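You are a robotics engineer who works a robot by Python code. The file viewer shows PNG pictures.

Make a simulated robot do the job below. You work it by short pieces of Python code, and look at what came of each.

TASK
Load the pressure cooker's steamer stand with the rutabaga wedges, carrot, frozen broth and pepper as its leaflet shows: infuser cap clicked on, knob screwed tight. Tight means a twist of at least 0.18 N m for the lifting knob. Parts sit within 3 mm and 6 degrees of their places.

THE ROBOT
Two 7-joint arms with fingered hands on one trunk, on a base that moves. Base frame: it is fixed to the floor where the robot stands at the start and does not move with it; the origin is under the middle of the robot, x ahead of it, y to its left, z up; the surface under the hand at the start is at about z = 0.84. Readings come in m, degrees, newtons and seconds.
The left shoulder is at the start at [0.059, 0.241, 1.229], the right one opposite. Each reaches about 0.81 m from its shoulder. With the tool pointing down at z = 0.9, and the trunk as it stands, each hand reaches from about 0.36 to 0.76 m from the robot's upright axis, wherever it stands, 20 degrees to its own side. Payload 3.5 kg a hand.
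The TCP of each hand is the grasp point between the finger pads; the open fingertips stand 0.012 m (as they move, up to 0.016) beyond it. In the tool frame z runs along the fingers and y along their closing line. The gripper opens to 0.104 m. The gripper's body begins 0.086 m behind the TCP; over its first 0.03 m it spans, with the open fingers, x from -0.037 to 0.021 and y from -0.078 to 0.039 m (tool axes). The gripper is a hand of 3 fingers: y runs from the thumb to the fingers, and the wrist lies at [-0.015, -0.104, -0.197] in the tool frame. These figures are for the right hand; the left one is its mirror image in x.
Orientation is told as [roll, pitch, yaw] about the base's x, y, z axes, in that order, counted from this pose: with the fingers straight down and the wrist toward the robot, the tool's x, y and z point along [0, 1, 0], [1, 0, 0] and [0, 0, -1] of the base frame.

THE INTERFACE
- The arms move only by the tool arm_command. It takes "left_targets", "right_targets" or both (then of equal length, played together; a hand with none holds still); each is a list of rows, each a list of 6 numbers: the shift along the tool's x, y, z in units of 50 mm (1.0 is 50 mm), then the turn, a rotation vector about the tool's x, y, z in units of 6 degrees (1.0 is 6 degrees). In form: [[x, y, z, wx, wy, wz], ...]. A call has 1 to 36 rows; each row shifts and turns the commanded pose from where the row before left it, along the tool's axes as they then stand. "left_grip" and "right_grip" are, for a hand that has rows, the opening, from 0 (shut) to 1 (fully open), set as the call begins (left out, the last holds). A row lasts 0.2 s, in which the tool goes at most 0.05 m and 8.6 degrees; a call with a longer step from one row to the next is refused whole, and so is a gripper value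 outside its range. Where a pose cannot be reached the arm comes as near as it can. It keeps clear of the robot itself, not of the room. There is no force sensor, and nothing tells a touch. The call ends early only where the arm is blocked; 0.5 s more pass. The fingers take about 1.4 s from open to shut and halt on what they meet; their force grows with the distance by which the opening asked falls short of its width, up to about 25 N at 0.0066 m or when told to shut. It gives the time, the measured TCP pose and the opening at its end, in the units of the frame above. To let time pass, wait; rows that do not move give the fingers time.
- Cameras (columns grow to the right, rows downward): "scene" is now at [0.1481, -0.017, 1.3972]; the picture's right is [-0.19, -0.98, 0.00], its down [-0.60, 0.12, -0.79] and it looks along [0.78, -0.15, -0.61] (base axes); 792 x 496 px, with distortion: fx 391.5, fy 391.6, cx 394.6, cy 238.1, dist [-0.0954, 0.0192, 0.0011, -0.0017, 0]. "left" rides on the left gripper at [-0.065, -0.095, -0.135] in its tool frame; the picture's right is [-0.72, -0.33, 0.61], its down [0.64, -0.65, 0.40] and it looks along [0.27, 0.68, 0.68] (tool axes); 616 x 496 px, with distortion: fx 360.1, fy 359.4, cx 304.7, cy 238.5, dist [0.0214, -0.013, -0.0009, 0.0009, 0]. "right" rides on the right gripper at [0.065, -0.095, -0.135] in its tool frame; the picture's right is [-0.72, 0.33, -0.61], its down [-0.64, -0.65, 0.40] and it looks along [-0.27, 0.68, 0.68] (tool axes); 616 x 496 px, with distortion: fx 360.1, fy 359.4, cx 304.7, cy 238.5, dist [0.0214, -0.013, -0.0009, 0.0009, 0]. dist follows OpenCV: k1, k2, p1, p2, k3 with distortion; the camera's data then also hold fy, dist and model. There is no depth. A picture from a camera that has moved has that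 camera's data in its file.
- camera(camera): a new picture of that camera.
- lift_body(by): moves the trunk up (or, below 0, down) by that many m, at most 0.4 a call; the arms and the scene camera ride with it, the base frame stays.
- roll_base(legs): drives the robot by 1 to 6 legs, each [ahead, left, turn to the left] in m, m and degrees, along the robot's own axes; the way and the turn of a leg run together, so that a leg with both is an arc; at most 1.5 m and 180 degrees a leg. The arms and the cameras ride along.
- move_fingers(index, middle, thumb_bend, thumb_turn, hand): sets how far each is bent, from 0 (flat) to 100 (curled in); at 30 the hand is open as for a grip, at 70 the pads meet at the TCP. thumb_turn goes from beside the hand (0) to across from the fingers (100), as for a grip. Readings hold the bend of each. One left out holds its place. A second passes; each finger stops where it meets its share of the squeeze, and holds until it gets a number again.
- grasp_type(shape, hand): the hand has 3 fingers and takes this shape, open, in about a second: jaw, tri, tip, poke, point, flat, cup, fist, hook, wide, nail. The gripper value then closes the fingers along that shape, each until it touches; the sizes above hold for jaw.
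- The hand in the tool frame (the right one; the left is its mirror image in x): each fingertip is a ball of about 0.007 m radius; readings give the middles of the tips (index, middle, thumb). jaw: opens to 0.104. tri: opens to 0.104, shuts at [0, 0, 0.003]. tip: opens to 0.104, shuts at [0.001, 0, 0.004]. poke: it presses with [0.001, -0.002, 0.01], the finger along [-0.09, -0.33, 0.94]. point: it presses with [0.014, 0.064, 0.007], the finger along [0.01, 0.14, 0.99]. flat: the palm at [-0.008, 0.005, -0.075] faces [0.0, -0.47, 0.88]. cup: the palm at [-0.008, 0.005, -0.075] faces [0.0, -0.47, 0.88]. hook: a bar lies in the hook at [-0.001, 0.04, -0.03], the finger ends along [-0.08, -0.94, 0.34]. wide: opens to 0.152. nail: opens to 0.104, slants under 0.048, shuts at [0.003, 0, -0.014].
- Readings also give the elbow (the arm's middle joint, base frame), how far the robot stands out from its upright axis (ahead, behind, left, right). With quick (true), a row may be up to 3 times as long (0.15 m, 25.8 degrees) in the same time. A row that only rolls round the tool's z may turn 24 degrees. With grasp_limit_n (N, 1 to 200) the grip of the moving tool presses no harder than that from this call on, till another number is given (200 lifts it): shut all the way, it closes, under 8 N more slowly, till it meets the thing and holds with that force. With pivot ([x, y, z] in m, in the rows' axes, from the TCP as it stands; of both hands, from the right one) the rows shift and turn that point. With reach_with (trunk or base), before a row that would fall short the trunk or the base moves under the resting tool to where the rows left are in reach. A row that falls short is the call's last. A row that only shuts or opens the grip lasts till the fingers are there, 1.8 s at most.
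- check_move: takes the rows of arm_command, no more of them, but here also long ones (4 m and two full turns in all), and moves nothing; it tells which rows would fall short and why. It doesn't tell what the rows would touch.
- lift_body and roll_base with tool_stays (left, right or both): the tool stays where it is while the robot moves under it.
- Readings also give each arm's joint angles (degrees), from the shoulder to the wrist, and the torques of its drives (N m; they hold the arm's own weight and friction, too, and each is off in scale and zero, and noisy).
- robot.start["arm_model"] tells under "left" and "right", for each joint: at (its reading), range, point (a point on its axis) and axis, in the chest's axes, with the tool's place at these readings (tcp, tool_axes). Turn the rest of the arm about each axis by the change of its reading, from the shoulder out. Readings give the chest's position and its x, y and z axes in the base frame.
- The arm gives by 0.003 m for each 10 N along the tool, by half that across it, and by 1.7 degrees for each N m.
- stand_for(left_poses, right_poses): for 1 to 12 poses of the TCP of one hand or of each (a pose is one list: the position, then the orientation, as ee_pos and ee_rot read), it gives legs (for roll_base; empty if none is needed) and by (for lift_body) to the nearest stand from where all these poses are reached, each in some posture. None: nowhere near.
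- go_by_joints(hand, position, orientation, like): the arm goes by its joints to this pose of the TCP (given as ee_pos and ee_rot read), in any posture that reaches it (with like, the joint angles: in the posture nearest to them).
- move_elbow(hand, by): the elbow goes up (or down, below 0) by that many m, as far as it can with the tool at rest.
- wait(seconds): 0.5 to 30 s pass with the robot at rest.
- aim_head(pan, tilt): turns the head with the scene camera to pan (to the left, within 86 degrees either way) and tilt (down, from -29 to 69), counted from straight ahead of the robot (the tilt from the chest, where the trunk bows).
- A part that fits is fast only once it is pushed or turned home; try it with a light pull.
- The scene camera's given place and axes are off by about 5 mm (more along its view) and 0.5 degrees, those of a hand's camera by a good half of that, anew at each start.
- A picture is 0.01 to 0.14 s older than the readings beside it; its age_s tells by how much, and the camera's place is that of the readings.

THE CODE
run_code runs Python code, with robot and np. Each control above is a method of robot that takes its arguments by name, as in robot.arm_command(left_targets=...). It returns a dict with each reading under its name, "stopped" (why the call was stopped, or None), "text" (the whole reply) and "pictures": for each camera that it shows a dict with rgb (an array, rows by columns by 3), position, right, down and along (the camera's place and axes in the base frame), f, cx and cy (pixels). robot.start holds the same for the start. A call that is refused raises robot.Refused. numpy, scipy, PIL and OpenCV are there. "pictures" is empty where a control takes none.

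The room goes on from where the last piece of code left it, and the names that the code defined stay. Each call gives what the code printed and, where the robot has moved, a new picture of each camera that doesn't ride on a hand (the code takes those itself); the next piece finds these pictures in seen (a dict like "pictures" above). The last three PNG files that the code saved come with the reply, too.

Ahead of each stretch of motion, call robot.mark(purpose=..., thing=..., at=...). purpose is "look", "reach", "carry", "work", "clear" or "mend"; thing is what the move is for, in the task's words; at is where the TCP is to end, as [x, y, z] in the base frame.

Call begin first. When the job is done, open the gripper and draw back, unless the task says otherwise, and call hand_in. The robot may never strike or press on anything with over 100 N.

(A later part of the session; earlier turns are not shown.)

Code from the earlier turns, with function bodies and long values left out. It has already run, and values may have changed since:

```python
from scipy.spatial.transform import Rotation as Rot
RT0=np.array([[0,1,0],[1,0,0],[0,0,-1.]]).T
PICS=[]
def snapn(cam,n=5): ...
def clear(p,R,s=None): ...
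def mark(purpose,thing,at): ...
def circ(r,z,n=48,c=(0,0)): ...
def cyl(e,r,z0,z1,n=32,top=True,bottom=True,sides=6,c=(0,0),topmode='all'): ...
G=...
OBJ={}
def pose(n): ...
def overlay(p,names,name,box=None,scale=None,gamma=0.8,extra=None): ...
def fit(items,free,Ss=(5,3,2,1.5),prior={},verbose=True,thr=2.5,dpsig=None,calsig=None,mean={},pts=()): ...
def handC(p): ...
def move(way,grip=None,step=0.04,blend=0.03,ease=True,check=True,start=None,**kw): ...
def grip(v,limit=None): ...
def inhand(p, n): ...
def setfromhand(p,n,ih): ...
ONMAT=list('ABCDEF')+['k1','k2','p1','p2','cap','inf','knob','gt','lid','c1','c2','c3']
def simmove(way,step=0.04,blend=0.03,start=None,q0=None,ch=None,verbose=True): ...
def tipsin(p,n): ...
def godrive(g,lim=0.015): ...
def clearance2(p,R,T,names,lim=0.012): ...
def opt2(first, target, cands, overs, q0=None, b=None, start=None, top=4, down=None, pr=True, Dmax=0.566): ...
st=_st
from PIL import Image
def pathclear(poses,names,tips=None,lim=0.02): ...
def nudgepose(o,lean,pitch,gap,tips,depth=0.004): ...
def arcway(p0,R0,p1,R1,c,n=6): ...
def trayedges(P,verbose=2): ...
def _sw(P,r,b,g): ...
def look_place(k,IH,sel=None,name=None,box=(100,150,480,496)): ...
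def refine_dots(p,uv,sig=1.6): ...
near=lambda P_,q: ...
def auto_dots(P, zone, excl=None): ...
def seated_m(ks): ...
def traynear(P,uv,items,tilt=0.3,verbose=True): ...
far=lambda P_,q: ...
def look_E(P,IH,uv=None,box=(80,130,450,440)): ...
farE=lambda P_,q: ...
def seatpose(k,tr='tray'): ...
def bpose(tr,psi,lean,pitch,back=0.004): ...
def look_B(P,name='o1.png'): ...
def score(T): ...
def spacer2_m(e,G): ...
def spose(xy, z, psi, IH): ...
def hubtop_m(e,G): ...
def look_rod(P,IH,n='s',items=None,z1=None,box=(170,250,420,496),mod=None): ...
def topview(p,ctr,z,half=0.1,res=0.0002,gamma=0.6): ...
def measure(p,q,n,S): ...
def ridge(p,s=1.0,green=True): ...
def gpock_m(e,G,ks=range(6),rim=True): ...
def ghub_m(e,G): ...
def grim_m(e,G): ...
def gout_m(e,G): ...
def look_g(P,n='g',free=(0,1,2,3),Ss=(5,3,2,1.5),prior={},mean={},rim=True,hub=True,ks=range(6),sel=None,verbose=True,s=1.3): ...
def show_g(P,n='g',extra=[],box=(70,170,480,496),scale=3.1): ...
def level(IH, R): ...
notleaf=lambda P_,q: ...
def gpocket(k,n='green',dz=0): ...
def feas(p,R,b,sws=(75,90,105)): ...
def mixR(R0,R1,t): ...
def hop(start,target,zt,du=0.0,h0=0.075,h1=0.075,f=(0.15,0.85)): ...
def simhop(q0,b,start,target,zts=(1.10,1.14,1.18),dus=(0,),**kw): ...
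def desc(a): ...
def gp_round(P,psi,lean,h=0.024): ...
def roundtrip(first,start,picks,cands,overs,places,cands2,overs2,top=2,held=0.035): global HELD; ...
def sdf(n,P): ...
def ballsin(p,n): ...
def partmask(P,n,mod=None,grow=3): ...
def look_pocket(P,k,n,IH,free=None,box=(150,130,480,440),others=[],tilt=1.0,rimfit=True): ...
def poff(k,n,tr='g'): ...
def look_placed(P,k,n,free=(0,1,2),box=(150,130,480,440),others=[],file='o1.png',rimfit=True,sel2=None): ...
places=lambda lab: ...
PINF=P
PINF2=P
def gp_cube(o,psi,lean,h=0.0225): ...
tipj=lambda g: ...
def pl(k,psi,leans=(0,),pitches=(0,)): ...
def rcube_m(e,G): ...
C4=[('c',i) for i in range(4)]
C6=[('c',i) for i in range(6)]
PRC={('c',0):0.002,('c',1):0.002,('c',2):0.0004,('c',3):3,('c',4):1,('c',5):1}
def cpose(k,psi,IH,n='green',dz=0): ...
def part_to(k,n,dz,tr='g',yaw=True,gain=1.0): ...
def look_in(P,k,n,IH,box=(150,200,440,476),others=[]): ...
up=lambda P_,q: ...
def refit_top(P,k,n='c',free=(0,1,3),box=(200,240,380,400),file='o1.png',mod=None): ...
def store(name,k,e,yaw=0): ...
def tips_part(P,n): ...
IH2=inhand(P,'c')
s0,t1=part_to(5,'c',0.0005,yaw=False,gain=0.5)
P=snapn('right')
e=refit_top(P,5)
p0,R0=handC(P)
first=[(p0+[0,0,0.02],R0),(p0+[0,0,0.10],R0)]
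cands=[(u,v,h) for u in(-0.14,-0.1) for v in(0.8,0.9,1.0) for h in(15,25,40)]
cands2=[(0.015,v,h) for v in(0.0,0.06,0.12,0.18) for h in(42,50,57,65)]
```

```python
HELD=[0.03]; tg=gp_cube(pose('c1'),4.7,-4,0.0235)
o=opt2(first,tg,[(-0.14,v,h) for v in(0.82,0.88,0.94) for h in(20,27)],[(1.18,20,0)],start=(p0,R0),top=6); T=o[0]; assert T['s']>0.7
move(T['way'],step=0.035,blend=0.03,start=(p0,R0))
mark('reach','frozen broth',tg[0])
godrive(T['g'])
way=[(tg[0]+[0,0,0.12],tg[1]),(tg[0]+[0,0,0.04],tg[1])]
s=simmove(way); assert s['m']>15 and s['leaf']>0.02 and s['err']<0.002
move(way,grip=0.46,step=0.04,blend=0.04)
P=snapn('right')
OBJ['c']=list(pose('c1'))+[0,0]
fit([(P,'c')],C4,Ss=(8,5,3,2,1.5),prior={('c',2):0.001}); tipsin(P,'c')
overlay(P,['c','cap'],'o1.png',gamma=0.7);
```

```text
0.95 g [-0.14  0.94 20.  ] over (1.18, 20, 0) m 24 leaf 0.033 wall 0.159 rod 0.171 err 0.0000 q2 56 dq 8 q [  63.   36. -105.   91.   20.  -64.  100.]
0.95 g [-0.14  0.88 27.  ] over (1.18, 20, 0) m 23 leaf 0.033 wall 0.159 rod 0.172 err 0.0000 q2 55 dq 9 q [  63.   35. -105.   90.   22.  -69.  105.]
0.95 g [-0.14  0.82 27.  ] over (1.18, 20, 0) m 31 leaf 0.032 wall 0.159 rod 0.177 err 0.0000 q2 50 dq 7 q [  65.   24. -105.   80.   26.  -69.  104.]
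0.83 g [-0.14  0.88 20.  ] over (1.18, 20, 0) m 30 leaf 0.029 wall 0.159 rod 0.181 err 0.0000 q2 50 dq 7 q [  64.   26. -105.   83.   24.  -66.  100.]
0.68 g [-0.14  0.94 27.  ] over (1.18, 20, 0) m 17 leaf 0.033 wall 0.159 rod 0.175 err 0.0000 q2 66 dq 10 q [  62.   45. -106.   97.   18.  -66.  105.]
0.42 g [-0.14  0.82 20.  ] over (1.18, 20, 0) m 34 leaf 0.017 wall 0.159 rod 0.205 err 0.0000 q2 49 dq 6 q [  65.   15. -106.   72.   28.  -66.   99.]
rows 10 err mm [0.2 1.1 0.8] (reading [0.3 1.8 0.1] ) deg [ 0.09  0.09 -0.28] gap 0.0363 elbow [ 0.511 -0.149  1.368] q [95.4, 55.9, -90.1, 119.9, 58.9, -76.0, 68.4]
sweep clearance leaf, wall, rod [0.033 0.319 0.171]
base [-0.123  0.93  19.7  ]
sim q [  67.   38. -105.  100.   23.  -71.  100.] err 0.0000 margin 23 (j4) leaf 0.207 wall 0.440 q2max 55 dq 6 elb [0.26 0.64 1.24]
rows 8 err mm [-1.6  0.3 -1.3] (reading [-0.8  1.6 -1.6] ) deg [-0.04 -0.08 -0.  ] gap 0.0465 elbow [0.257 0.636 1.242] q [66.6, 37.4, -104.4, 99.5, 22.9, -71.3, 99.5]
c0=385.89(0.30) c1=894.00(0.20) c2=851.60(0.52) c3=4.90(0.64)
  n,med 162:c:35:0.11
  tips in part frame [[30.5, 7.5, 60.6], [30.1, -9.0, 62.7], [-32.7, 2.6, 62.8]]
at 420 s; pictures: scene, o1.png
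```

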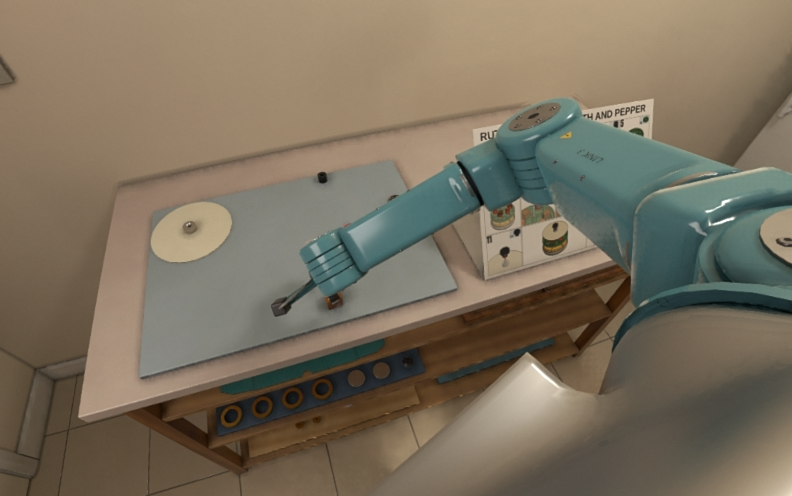

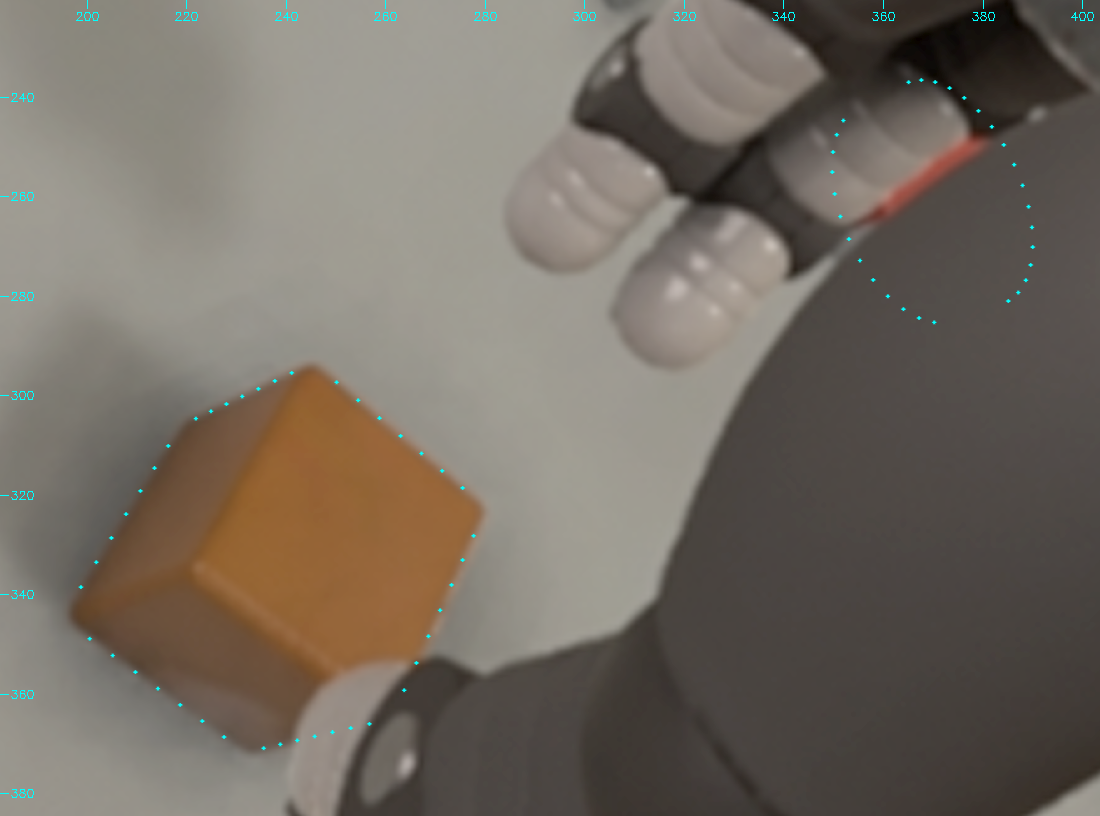

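```python
p0,R0=handC(P); c=pose('c'); tg=gp_cube(c,c[3],-4,0.0235)
move([(np.r_[tg[0][:2],p0[2]-0.012],tg[1]),tg],step=0.014,blend=0.005,start=(p0,R0))
P=snapn('right'); fit([(P,'c')],C4,Ss=(6,4,2.5,1.5),prior={('c',2):0.0007}); tipsin(P,'c')
t=tips_part(P,'c')
if t[0,1]<10.8 and t[1,1]>-10.8 and 21<t[:,2].min() and t[:,2].max()<26.2 and abs(t[0,0]+t[2,0])<5:
    grip(0,12); P=snapn('right'); fit([(P,'c')],C6,Ss=(5,3,2,1.5),prior=PRC); tipsin(P,'c'); IH=inhand(P,'c')
overlay(P,['c'],'o1.png',box=(200,220,400,400),gamma=0.7);
```

```text
rows 4 err mm [ 1.5 -1.2  1.2] (reading [ 3.3 -0.9 -1.9] ) deg [-0.08 -0.1  -0.22] gap 0.0465 elbow [0.252 0.649 1.216] q [62.3, 34.9, -104.6, 92.3, 19.6, -66.8, 100.4]
c0=386.26(0.32) c1=893.59(0.19) c2=851.18(0.42) c3=4.89(0.67)
  n,med 163:c:28:0.15
  tips in part frame [[32.7, 6.2, 23.6], [32.3, -10.3, 25.7], [-30.5, 1.4, 25.8]]
gap 0.0244 bend [61.0, 62.0, 59.0, 100.0] tips [[0.0065, 0.0196, 0.0046], [-0.0113, 0.0184, 0.0037], [-0.0002, -0.023, 0.0026]]
c0=386.39(0.32) c1=893.49(0.20) c2=851.25(0.39) c3=-0.10(0.87) c4=-0.04(0.83) c5=-0.19(0.96)
  n,med 164:c:17:0.17
  tips in part frame [[20.6, 9.7, 23.1], [20.8, -8.0, 25.3], [-21.3, -0.4, 25.7]]
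at 423 s; pictures: scene, o1.png
```

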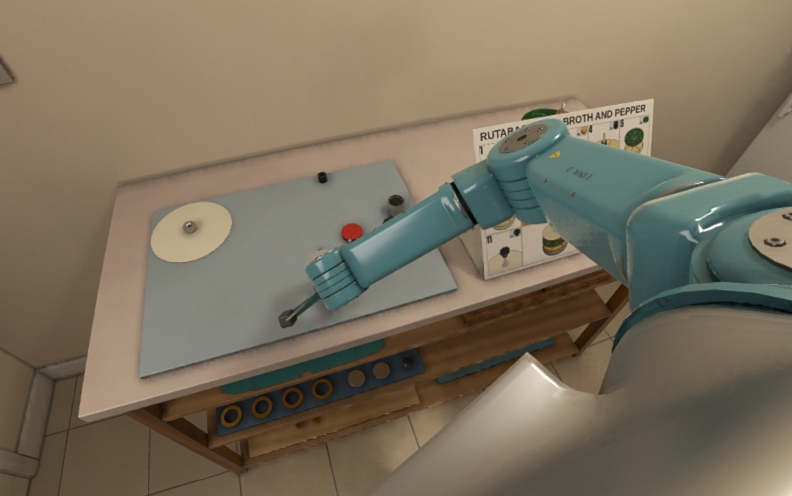

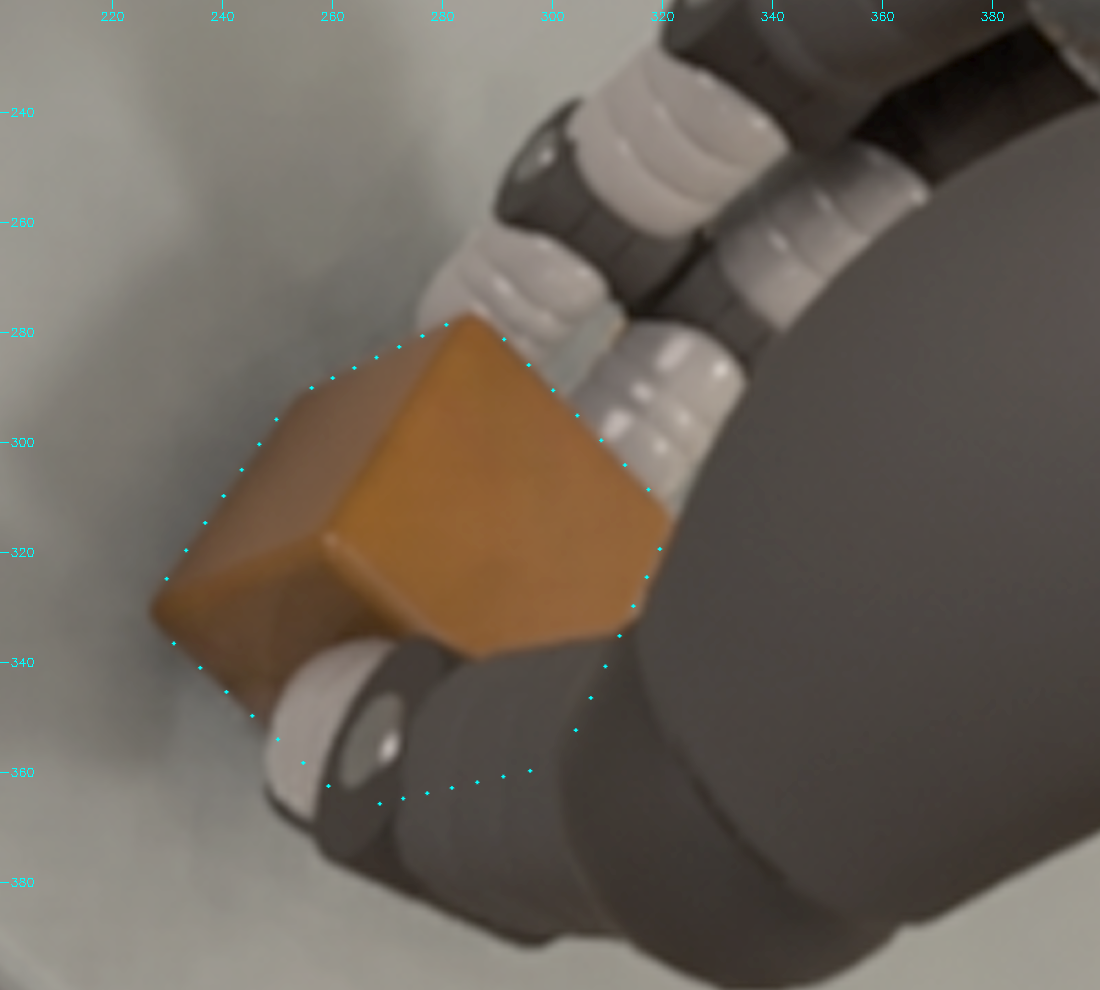

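```python
HELD=[0.04]; p0,R0=handC(P); first=[(p0+[0,0,0.03],R0),(p0+[0,0,0.10],R0)]
tg=cpose(3,100,IH); print(Rot.from_matrix(tg[1]@RT0.T).as_euler('xyz',degrees=True))
print(clearance2(*tg,tipj(0.036),['rod','ghub','grim','gwalls','k1','k2'],lim=0.03)[:6])
o=opt2(first,tg,[(0.015,v,h) for v in(0.0,0.06,0.12) for h in(35,42,50)],[(1.18,70,0),(1.18,55,0)],start=(p0,R0),top=6); T=o[0]
assert T['s']>0.7
mark('carry','frozen broth',tg[0]); ONMAT.remove('c1')
move(T['way'],step=0.035,blend=0.03,start=(p0,R0))
assert st['right_finger_gap']>0.022
godrive(T['g'])
P=snapn('right'); setfromhand(P,'c',IH); fit([(P,'c')],C6,Ss=(4,2.5,1.5),prior=PRC); IHn=inhand(P,'c'); print(((IHn[0]-IH[0])*1000).round(1),np.degrees(Rot.from_matrix(IHn[1]@IH[1].T).as_rotvec()).round(1))
overlay(P,['c'],'o1.png',box=(200,220,400,400),gamma=0.7);
```

```text
[ -4.0069   0.1002 104.6916]
[(5.3, 'middle', 'k1'), (5.8, 'thumb', 'gwalls'), (6.1, 'index', 'gwalls'), (7.8, 'middle', 'gwalls'), (10.1, 'thumb', 'k2'), (12.0, 'index', 'grim')]
1.01 g [ 0.015  0.06  35.   ] over (1.18, 55, 0) m 34 leaf 0.039 wall 0.214 rod 0.137 err 0.0000 q2 45 dq 12 q [ 66.  27. -81.  47. 109. -49. -68.]
1.01 g [ 0.015  0.06  35.   ] over (1.18, 70, 0) m 34 leaf 0.039 wall 0.214 rod 0.137 err 0.0000 q2 47 dq 15 q [ 67.  27. -83.  47. 111. -48. -68.]
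1.00 g [ 0.015  0.    42.   ] over (1.18, 55, 0) m 35 leaf 0.039 wall 0.214 rod 0.137 err 0.0000 q2 45 dq 11 q [ 66.  28. -81.  45. 108. -46. -64.]
1.00 g [ 0.015  0.12  35.   ] over (1.18, 55, 0) m 32 leaf 0.036 wall 0.214 rod 0.137 err 0.0000 q2 54 dq 14 q [ 66.  40. -86.  61. 112. -45. -68.]
1.00 g [ 0.015  0.    42.   ] over (1.18, 70, 0) m 35 leaf 0.039 wall 0.214 rod 0.137 err 0.0000 q2 47 dq 16 q [ 67.  29. -82.  45. 110. -46. -64.]
1.00 g [ 0.015  0.12  35.   ] over (1.18, 70, 0) m 32 leaf 0.036 wall 0.214 rod 0.137 err 0.0000 q2 54 dq 15 q [ 67.  40. -87.  61. 114. -45. -68.]
rows 11 err mm [ 2.   0.3 -0.1] (reading [ 2.3  2.  -1.7] ) deg [ 0.21 -0.08  0.08] gap 0.0235 elbow [0.278 0.626 1.372] q [94.9, 42.2, -91.3, 88.5, 73.9, -57.6, 31.3]
sweep clearance leaf, wall, rod [0.038 0.257 0.135]
base [ 0.007  0.071 35.7  ]
c0=588.36(0.30) c1=253.74(0.22) c2=1151.32(0.39) c3=50.78(0.84) c4=2.23(0.85) c5=2.91(0.91)
  n,med 165:c:18:0.17
[-0.1  0.   0. ] [ 0.2 -0.5 -0.1]
at 430 s; pictures: scene, o1.png
```

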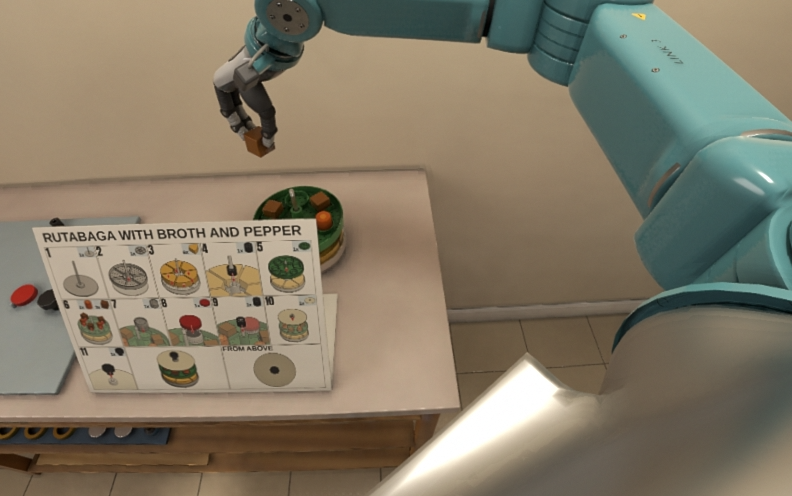

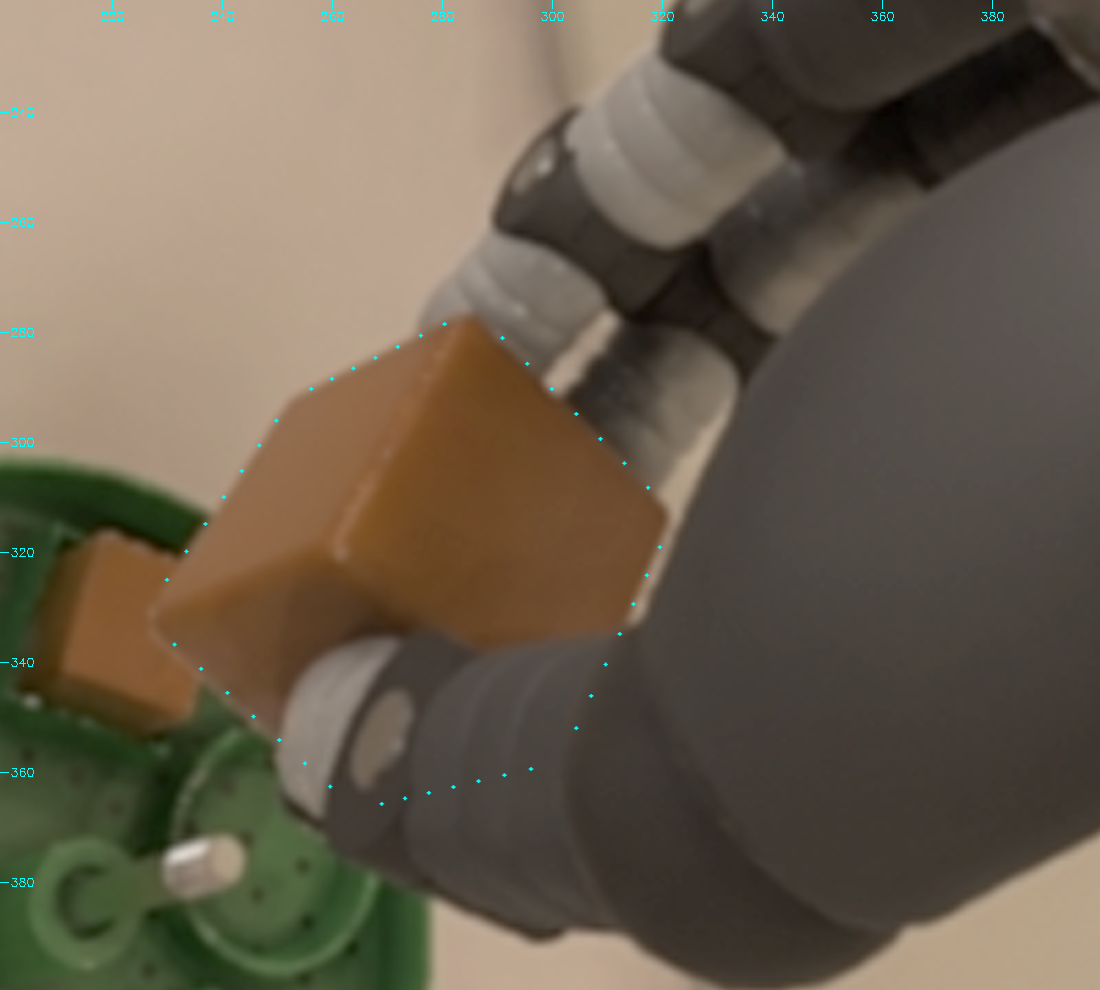

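```python
way=[(tg[0]+[0,0,0.12],tg[1]),(tg[0]+[0,0,0.026],tg[1])]
s=simmove(way); print(pathclear(s['poses'],['rod','ghub','grim','k2','k1'])); assert s['m']>15 and s['leaf']>0.02 and s['err']<0.002
move(way,step=0.035,blend=0.04)
P=snapn('right'); OBJ['g']=list(pose('green')); e=look_pocket(P,3,'c',IH,free=[0,1,2,3,4,5],box=(130,170,500,496),others=['k2','k1'],tilt=0.5)
```

```text
sim q [ 68.  31. -82.  51. 110. -51. -67.] err 0.0000 margin 49 (j4) leaf 0.048 wall 0.214 q2max 43 dq 12 elb [ 0.45 -0.07  1.26]
[]
rows 12 err mm [2.  3.2 1.3] (reading [-0.7  0.8 -0.3] ) deg [ 0.02  0.06 -0.35] gap 0.0223 elbow [ 0.455 -0.066  1.252] q [68.0, 30.8, -80.5, 50.6, 108.4, -50.9, -65.9]
c0=601.48(0.16) c1=237.98(0.32) c2=948.11(0.46) c3=100.94(0.80) c4=0.05(0.49) c5=-0.11(0.46)
  n,med 166:c:19:0.32
  in-hand change [ 1.  -0.5 -0.1]
g0=657.05(0.14) g1=247.85(0.18) g2=918.06(0.26) g3=9.80(0.10) g4=0.01(0.25) g5=0.06(0.15)
  n,med 166r:g:37:0.13 166:g:19:0.12
  c in pocket 3: radial, tangential, height mm [ 0.5  0.2 27. ] tilt 0.2 yaw 1.1
at 433 s; pictures: scene, o1.png
```

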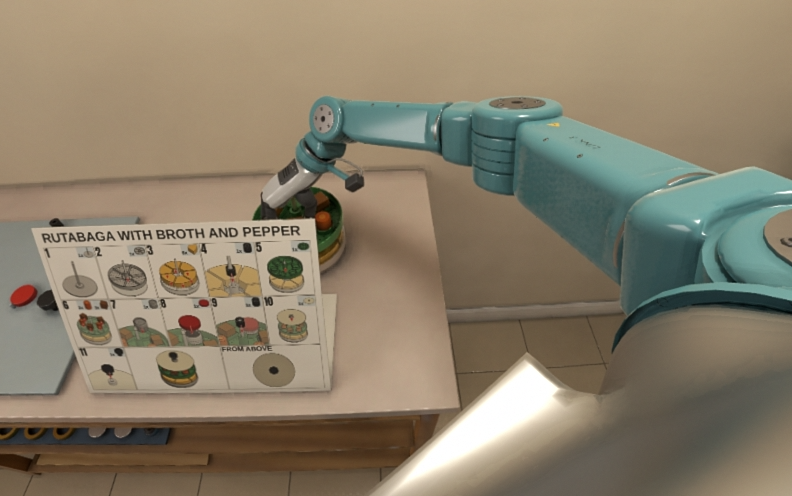

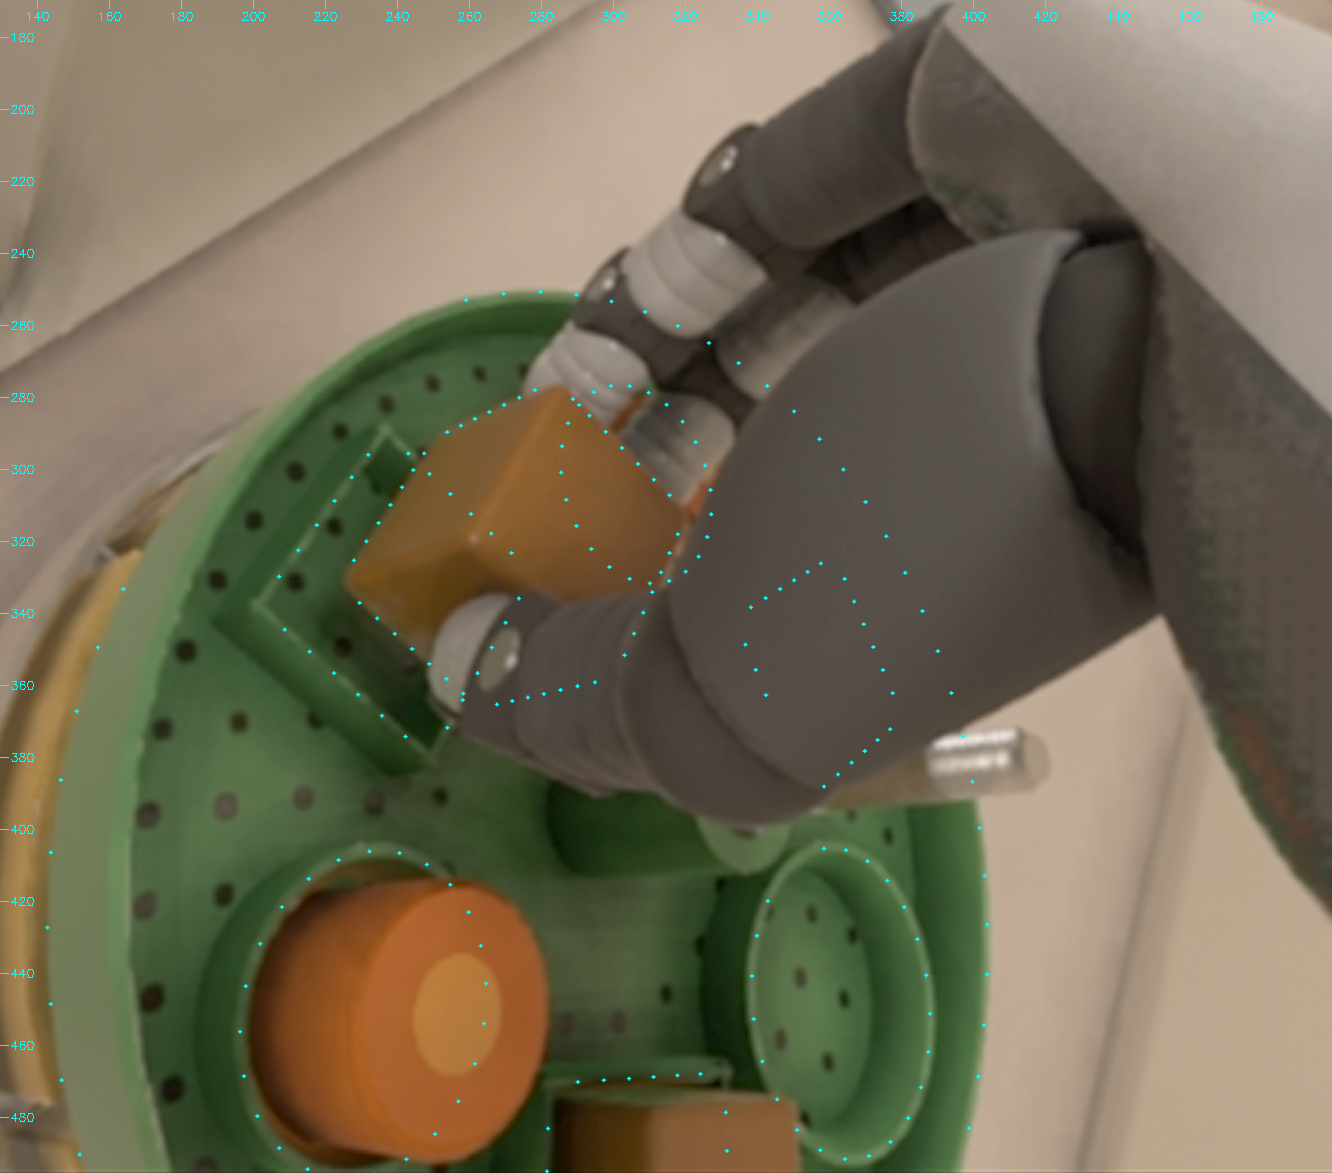

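```python
IHn=inhand(P,'c'); IH2=((IH[0]+IHn[0])/2,IH[1]); setfromhand(P,'c',IH2); poff(3,'c')
s0,t1=part_to(3,'c',0.0008,gain=0.7,yaw=False)
move([(np.r_[t1[0][:2],s0[0][2]-0.009],t1[1]),t1],step=0.007,blend=0.002,start=s0)
P=snapn('right'); look_in(P,3,'c',IH2,others=['k2'],box=(150,200,440,496))
```

```text
c in pocket 3: radial, tangential, height mm [-0. -0. 27.] tilt 0.0 yaw -0.3
rows 5 err mm [-1.8 -3.  -0.4] (reading [-1.3 -2.8 -1.2] ) deg [-0.08 -0.05  0.02] gap 0.0223 elbow [ 0.444 -0.053  1.241] q [65.3, 28.1, -78.9, 45.2, 109.0, -50.3, -70.6]
g0=655.27(0.16) g1=245.47(0.20) g2=917.56(0.28) g3=10.33(0.17) g4=-0.11(0.25) g5=0.14(0.17)
  n,med 167r:g:19:0.16 167:g:19:0.15
  c in pocket 3: radial, tangential, height mm [0.1 0.1 0.8] tilt 0.1 yaw -0.8
at 434 s; pictures: scene, o1.png
```

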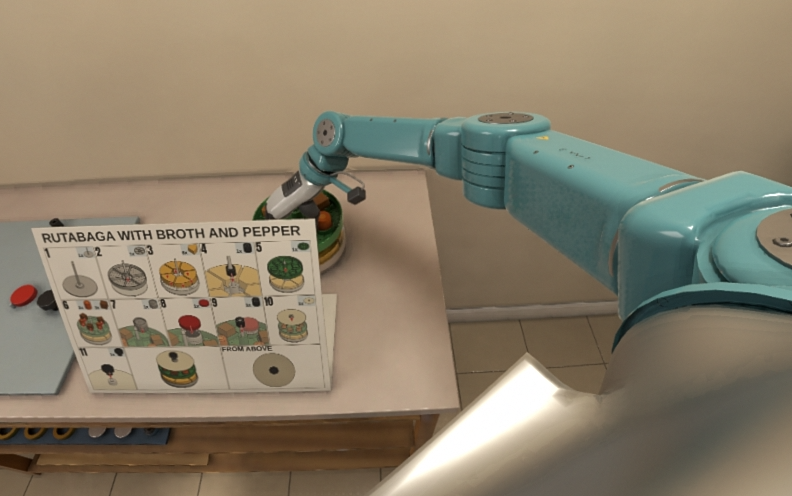

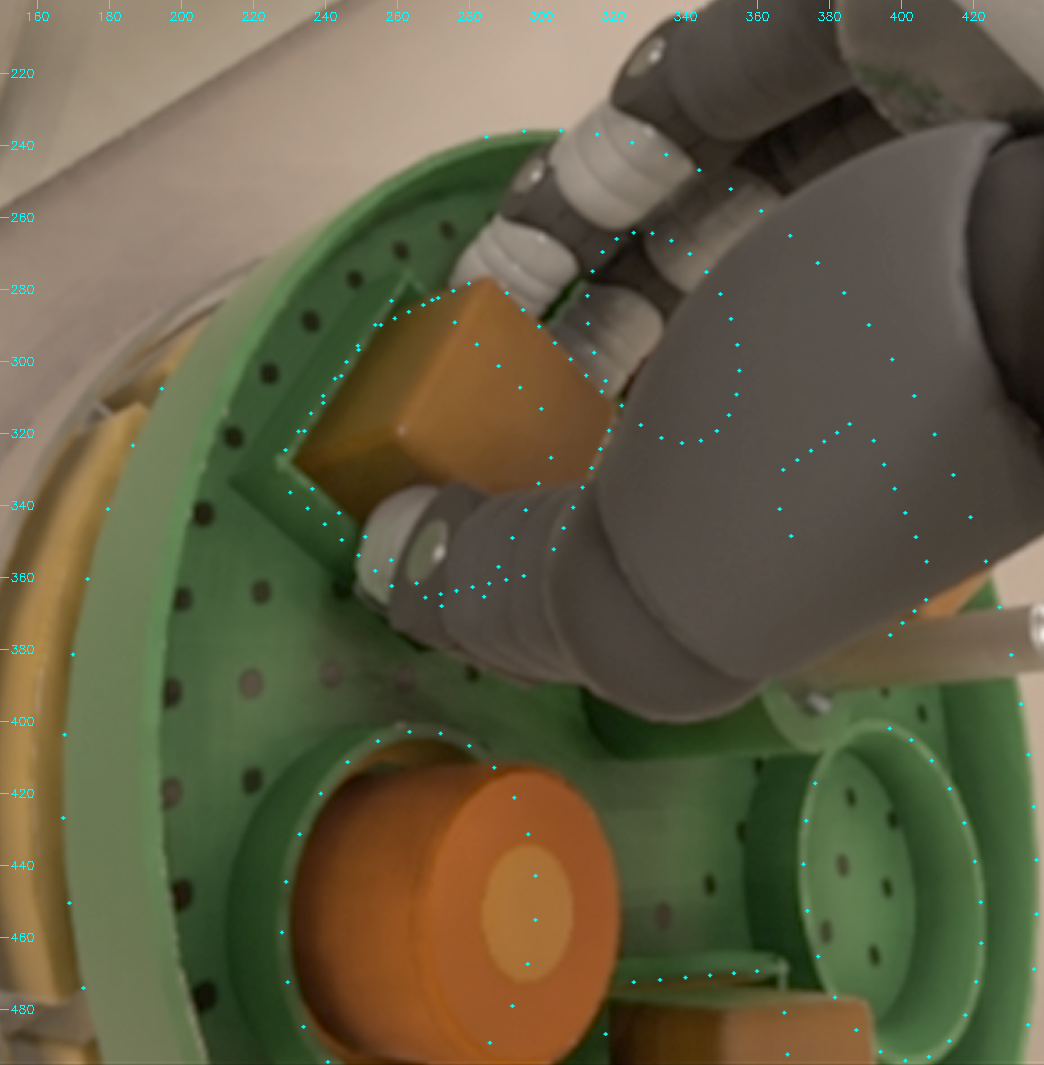

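```python
p0,R0=handC(P); mark('clear','frozen broth',p0+[0,0,0.1]); grip(0.365)
P=snapn('right'); look_in(P,3,'c',IH2,others=['k2'],box=(150,200,440,496)); e=refit_top(P,3); tipsin(P,'c'); store('c1',3,e)
```

```text
gap 0.037 bend [55.0, 55.0, 56.0, 100.0] tips [[0.005, 0.0256, 0.0041], [-0.0116, 0.0263, 0.0029], [-0.0006, -0.0271, 0.0024]]
g0=655.31(0.19) g1=245.42(0.23) g2=917.58(0.31) g3=10.03(0.30) g4=-0.14(0.23) g5=0.03(0.20)
  n,med 168r:g:18:0.09 168:g:18:0.13
  c in pocket 3: radial, tangential, height mm [0.1 0.6 1.2] tilt 0.1 yaw -0.5
c0=599.65(0.20) c1=236.18(0.28) c3=100.68(1.58)
  n,med 168:c:9:0.11
  c in pocket 3: radial, tangential, height mm [ 0.4 -0.6  0. ] tilt 0.0 yaw 0.7
  tips in part frame [[25.9, 7.4, 25.0], [27.7, -9.0, 27.3], [-26.3, -1.4, 27.1]]
at 436 s; pictures: scene, o1.png
```

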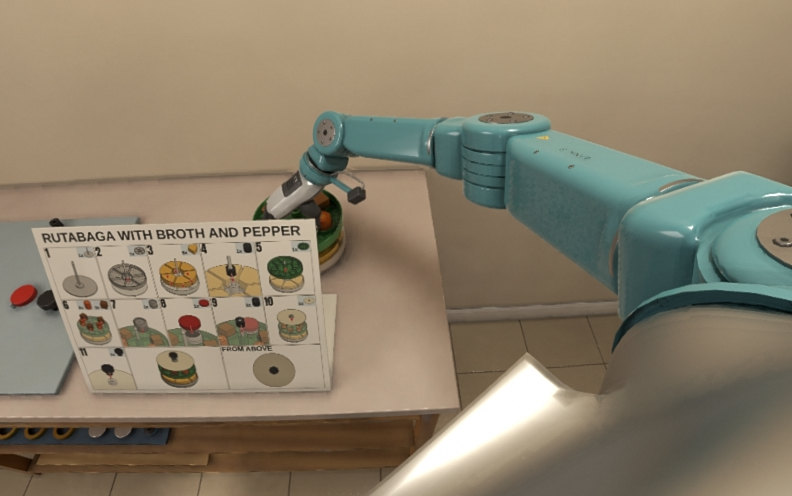

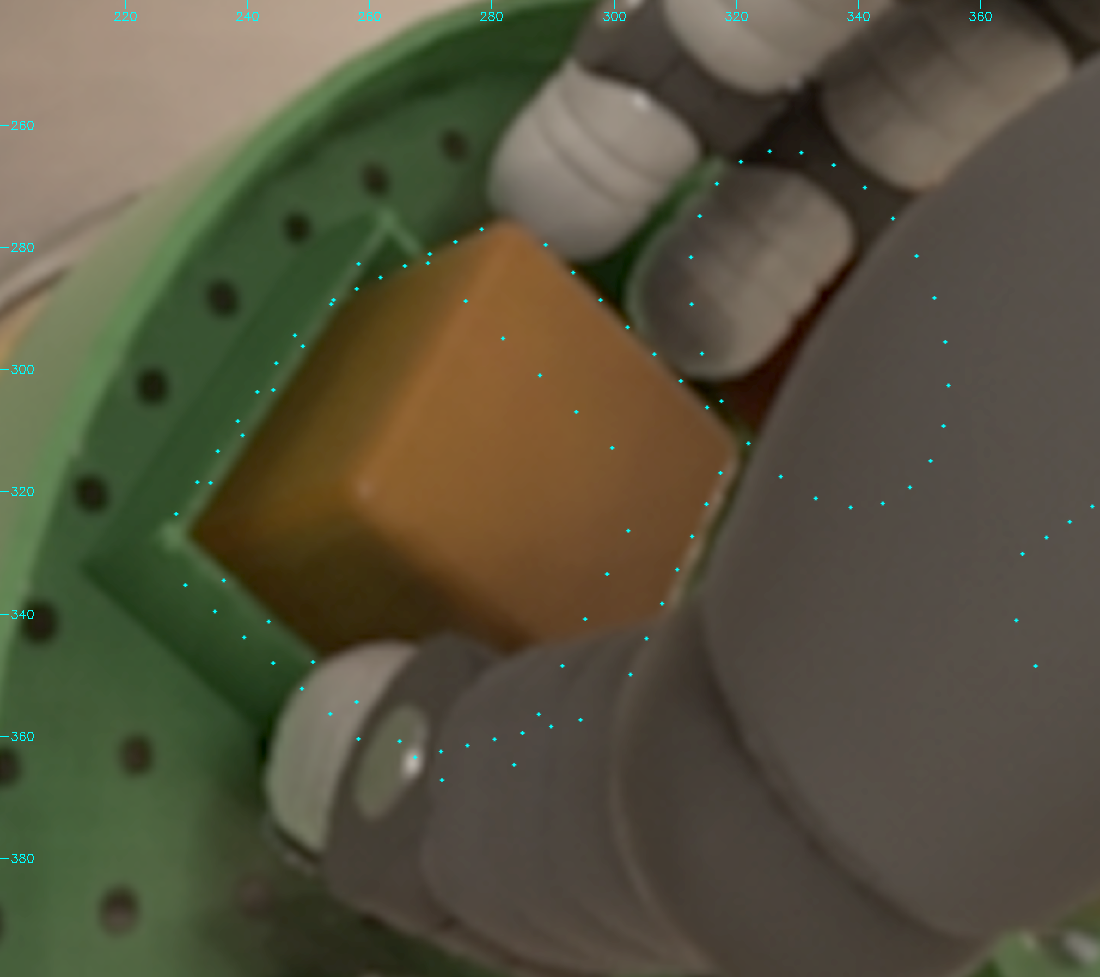

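```python
def infrim_m(e,G):
    P_,T_,N_=circ(G['i_rr'],G['i_h'],36); return [(P_,T_,np.ones(36,bool))]
def infb_m(e,G): return cyl(e,G['i_r'],0,G['i_h'],36,sides=6,topmode='far')
G['i_rr']=0.0185; G['i_r']=0.0193; G['i_h']=0.032
OBJ['ia']=[0.5785,0.7045,0.8519,0,0,0]; OBJ['ib']=[0.5795,0.7040,0.8524,0,0,0]
items=[(PINF,'ia',infb_m),(PINF2,'ib',infb_m),(ridge(PINF,1.0),'ia',infrim_m),(ridge(PINF2,1.0),'ib',infrim_m)]
fit(items,[(n,i) for n in('ia','ib') for i in(0,1,2)]+['i_r','i_rr','i_h'],Ss=(5,3,2,1.5),prior={('ia',2):0.0006,('ib',2):0.0006})
overlay(PINF2,[('ib',infb_m),('ib',infrim_m)],'o1.png',gamma=0.7);
# leaflet panels 7 and 8 for reference
print([ (i,p['cam']) for i,p in enumerate(PICS)][:30])
```

```text
ia0=579.90(0.40) ia1=703.17(0.22) ia2=851.98(0.54) ib0=581.75(0.44) ib1=702.64(0.23) ib2=852.31(0.50) i_r=18.05(0.14) i_rr=18.50(10.00) i_h=29.29(0.40)
  n,med 137:ia:41:0.13 138:ib:41:0.17 137r:ia:0:-1.00 138r:ib:0:-1.00
[(0, 'scene'), (1, 'right'), (2, 'left'), (3, 'scene'), (4, 'right'), (5, 'left'), (6, 'scene'), (7, 'scene'), (8, 'right'), (9, 'right'), (10, 'scene'), (11, 'right'), (12, 'right'), (13, 'right'), (14, 'scene'), (15, 'right'), (16, 'right'), (17, 'right'), (18, 'right'), (19, 'right'), (20, 'right'), (21, 'right'), (22, 'right'), (23, 'scene'), (24, 'right'), (25, 'scene'), (26, 'right'), (27, 'right'), (28, 'right'), (29, 'right')]
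at 436 s; pictures: o1.png
```

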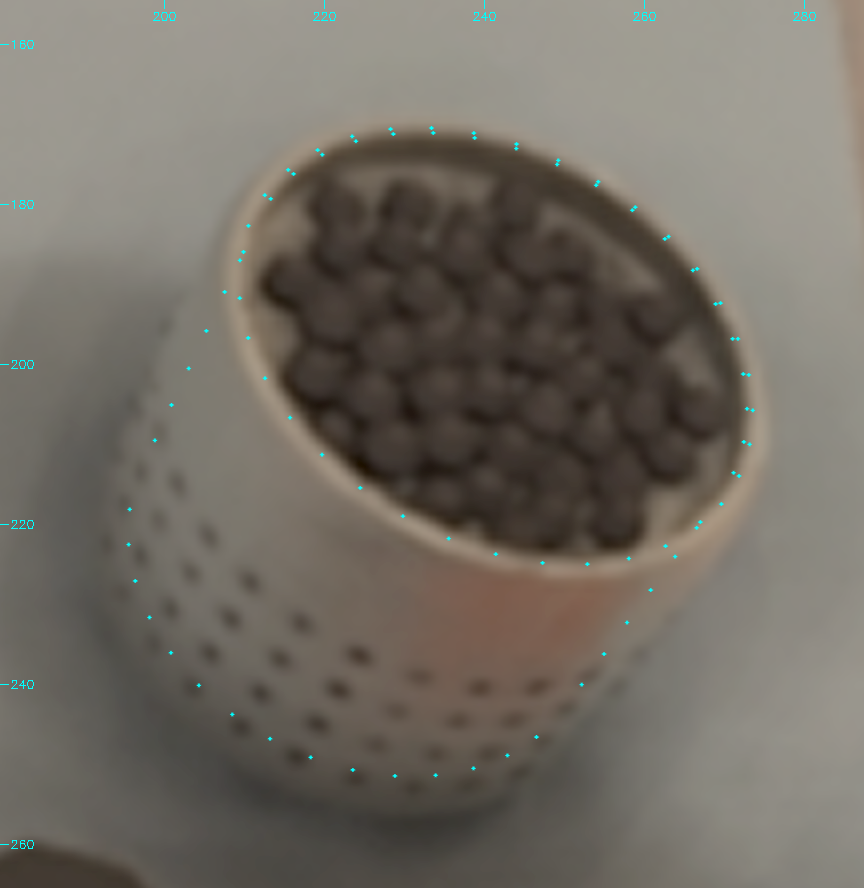

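```python
G['i_r']=0.0199; G['i_h']=0.030; G['i_rr']=0.0192
OBJ['ia']=[0.5794,0.7035,0.8519,0,0,0]; OBJ['ib']=[0.5812,0.7030,0.8524,0,0,0]
def infl_m(e,G): return cyl(e,G['i_r'],0,G['i_h'],36,sides=6,top=False)
items=[(PINF,'ia',infl_m),(PINF2,'ib',infl_m),(ridge(PINF,0.8),'ia',infrim_m),(ridge(PINF2,0.8),'ib',infrim_m)]
fit(items,[(n,i) for n in('ia','ib') for i in(0,1,2)]+['i_r','i_rr','i_h'],Ss=(2,1.5,1.2),prior={('ia',2):0.0004,('ib',2):0.0004},thr=1.0)
overlay(PINF2,[('ib',infb_m),('ib',infrim_m)],'o1.png',gamma=0.7)
for i in(0,3,6,7): print(i,PICS[i]['position'])
im=Image.fromarray(PICS[0]['rgb']); im.save('o2.png')
```

```text
ia0=579.76(0.53) ia1=703.17(0.29) ia2=851.88(0.40) ib0=580.51(0.38) ib1=703.07(0.26) ib2=852.42(0.40) i_r=19.91(0.16) i_rr=19.20(10.00) i_h=30.00(10.00)
  n,med 137:ia:23:0.59 138:ib:26:0.33 137r:ia:0:-1.00 138r:ib:0:-1.00
0 [0.3233 0.5708 1.5094]
3 [0.3233 0.5708 1.5094]
6 [0.2996 0.5334 1.4868]
7 [0.3626 0.862  1.4868]
at 436 s; pictures: o1.png, o2.png
```

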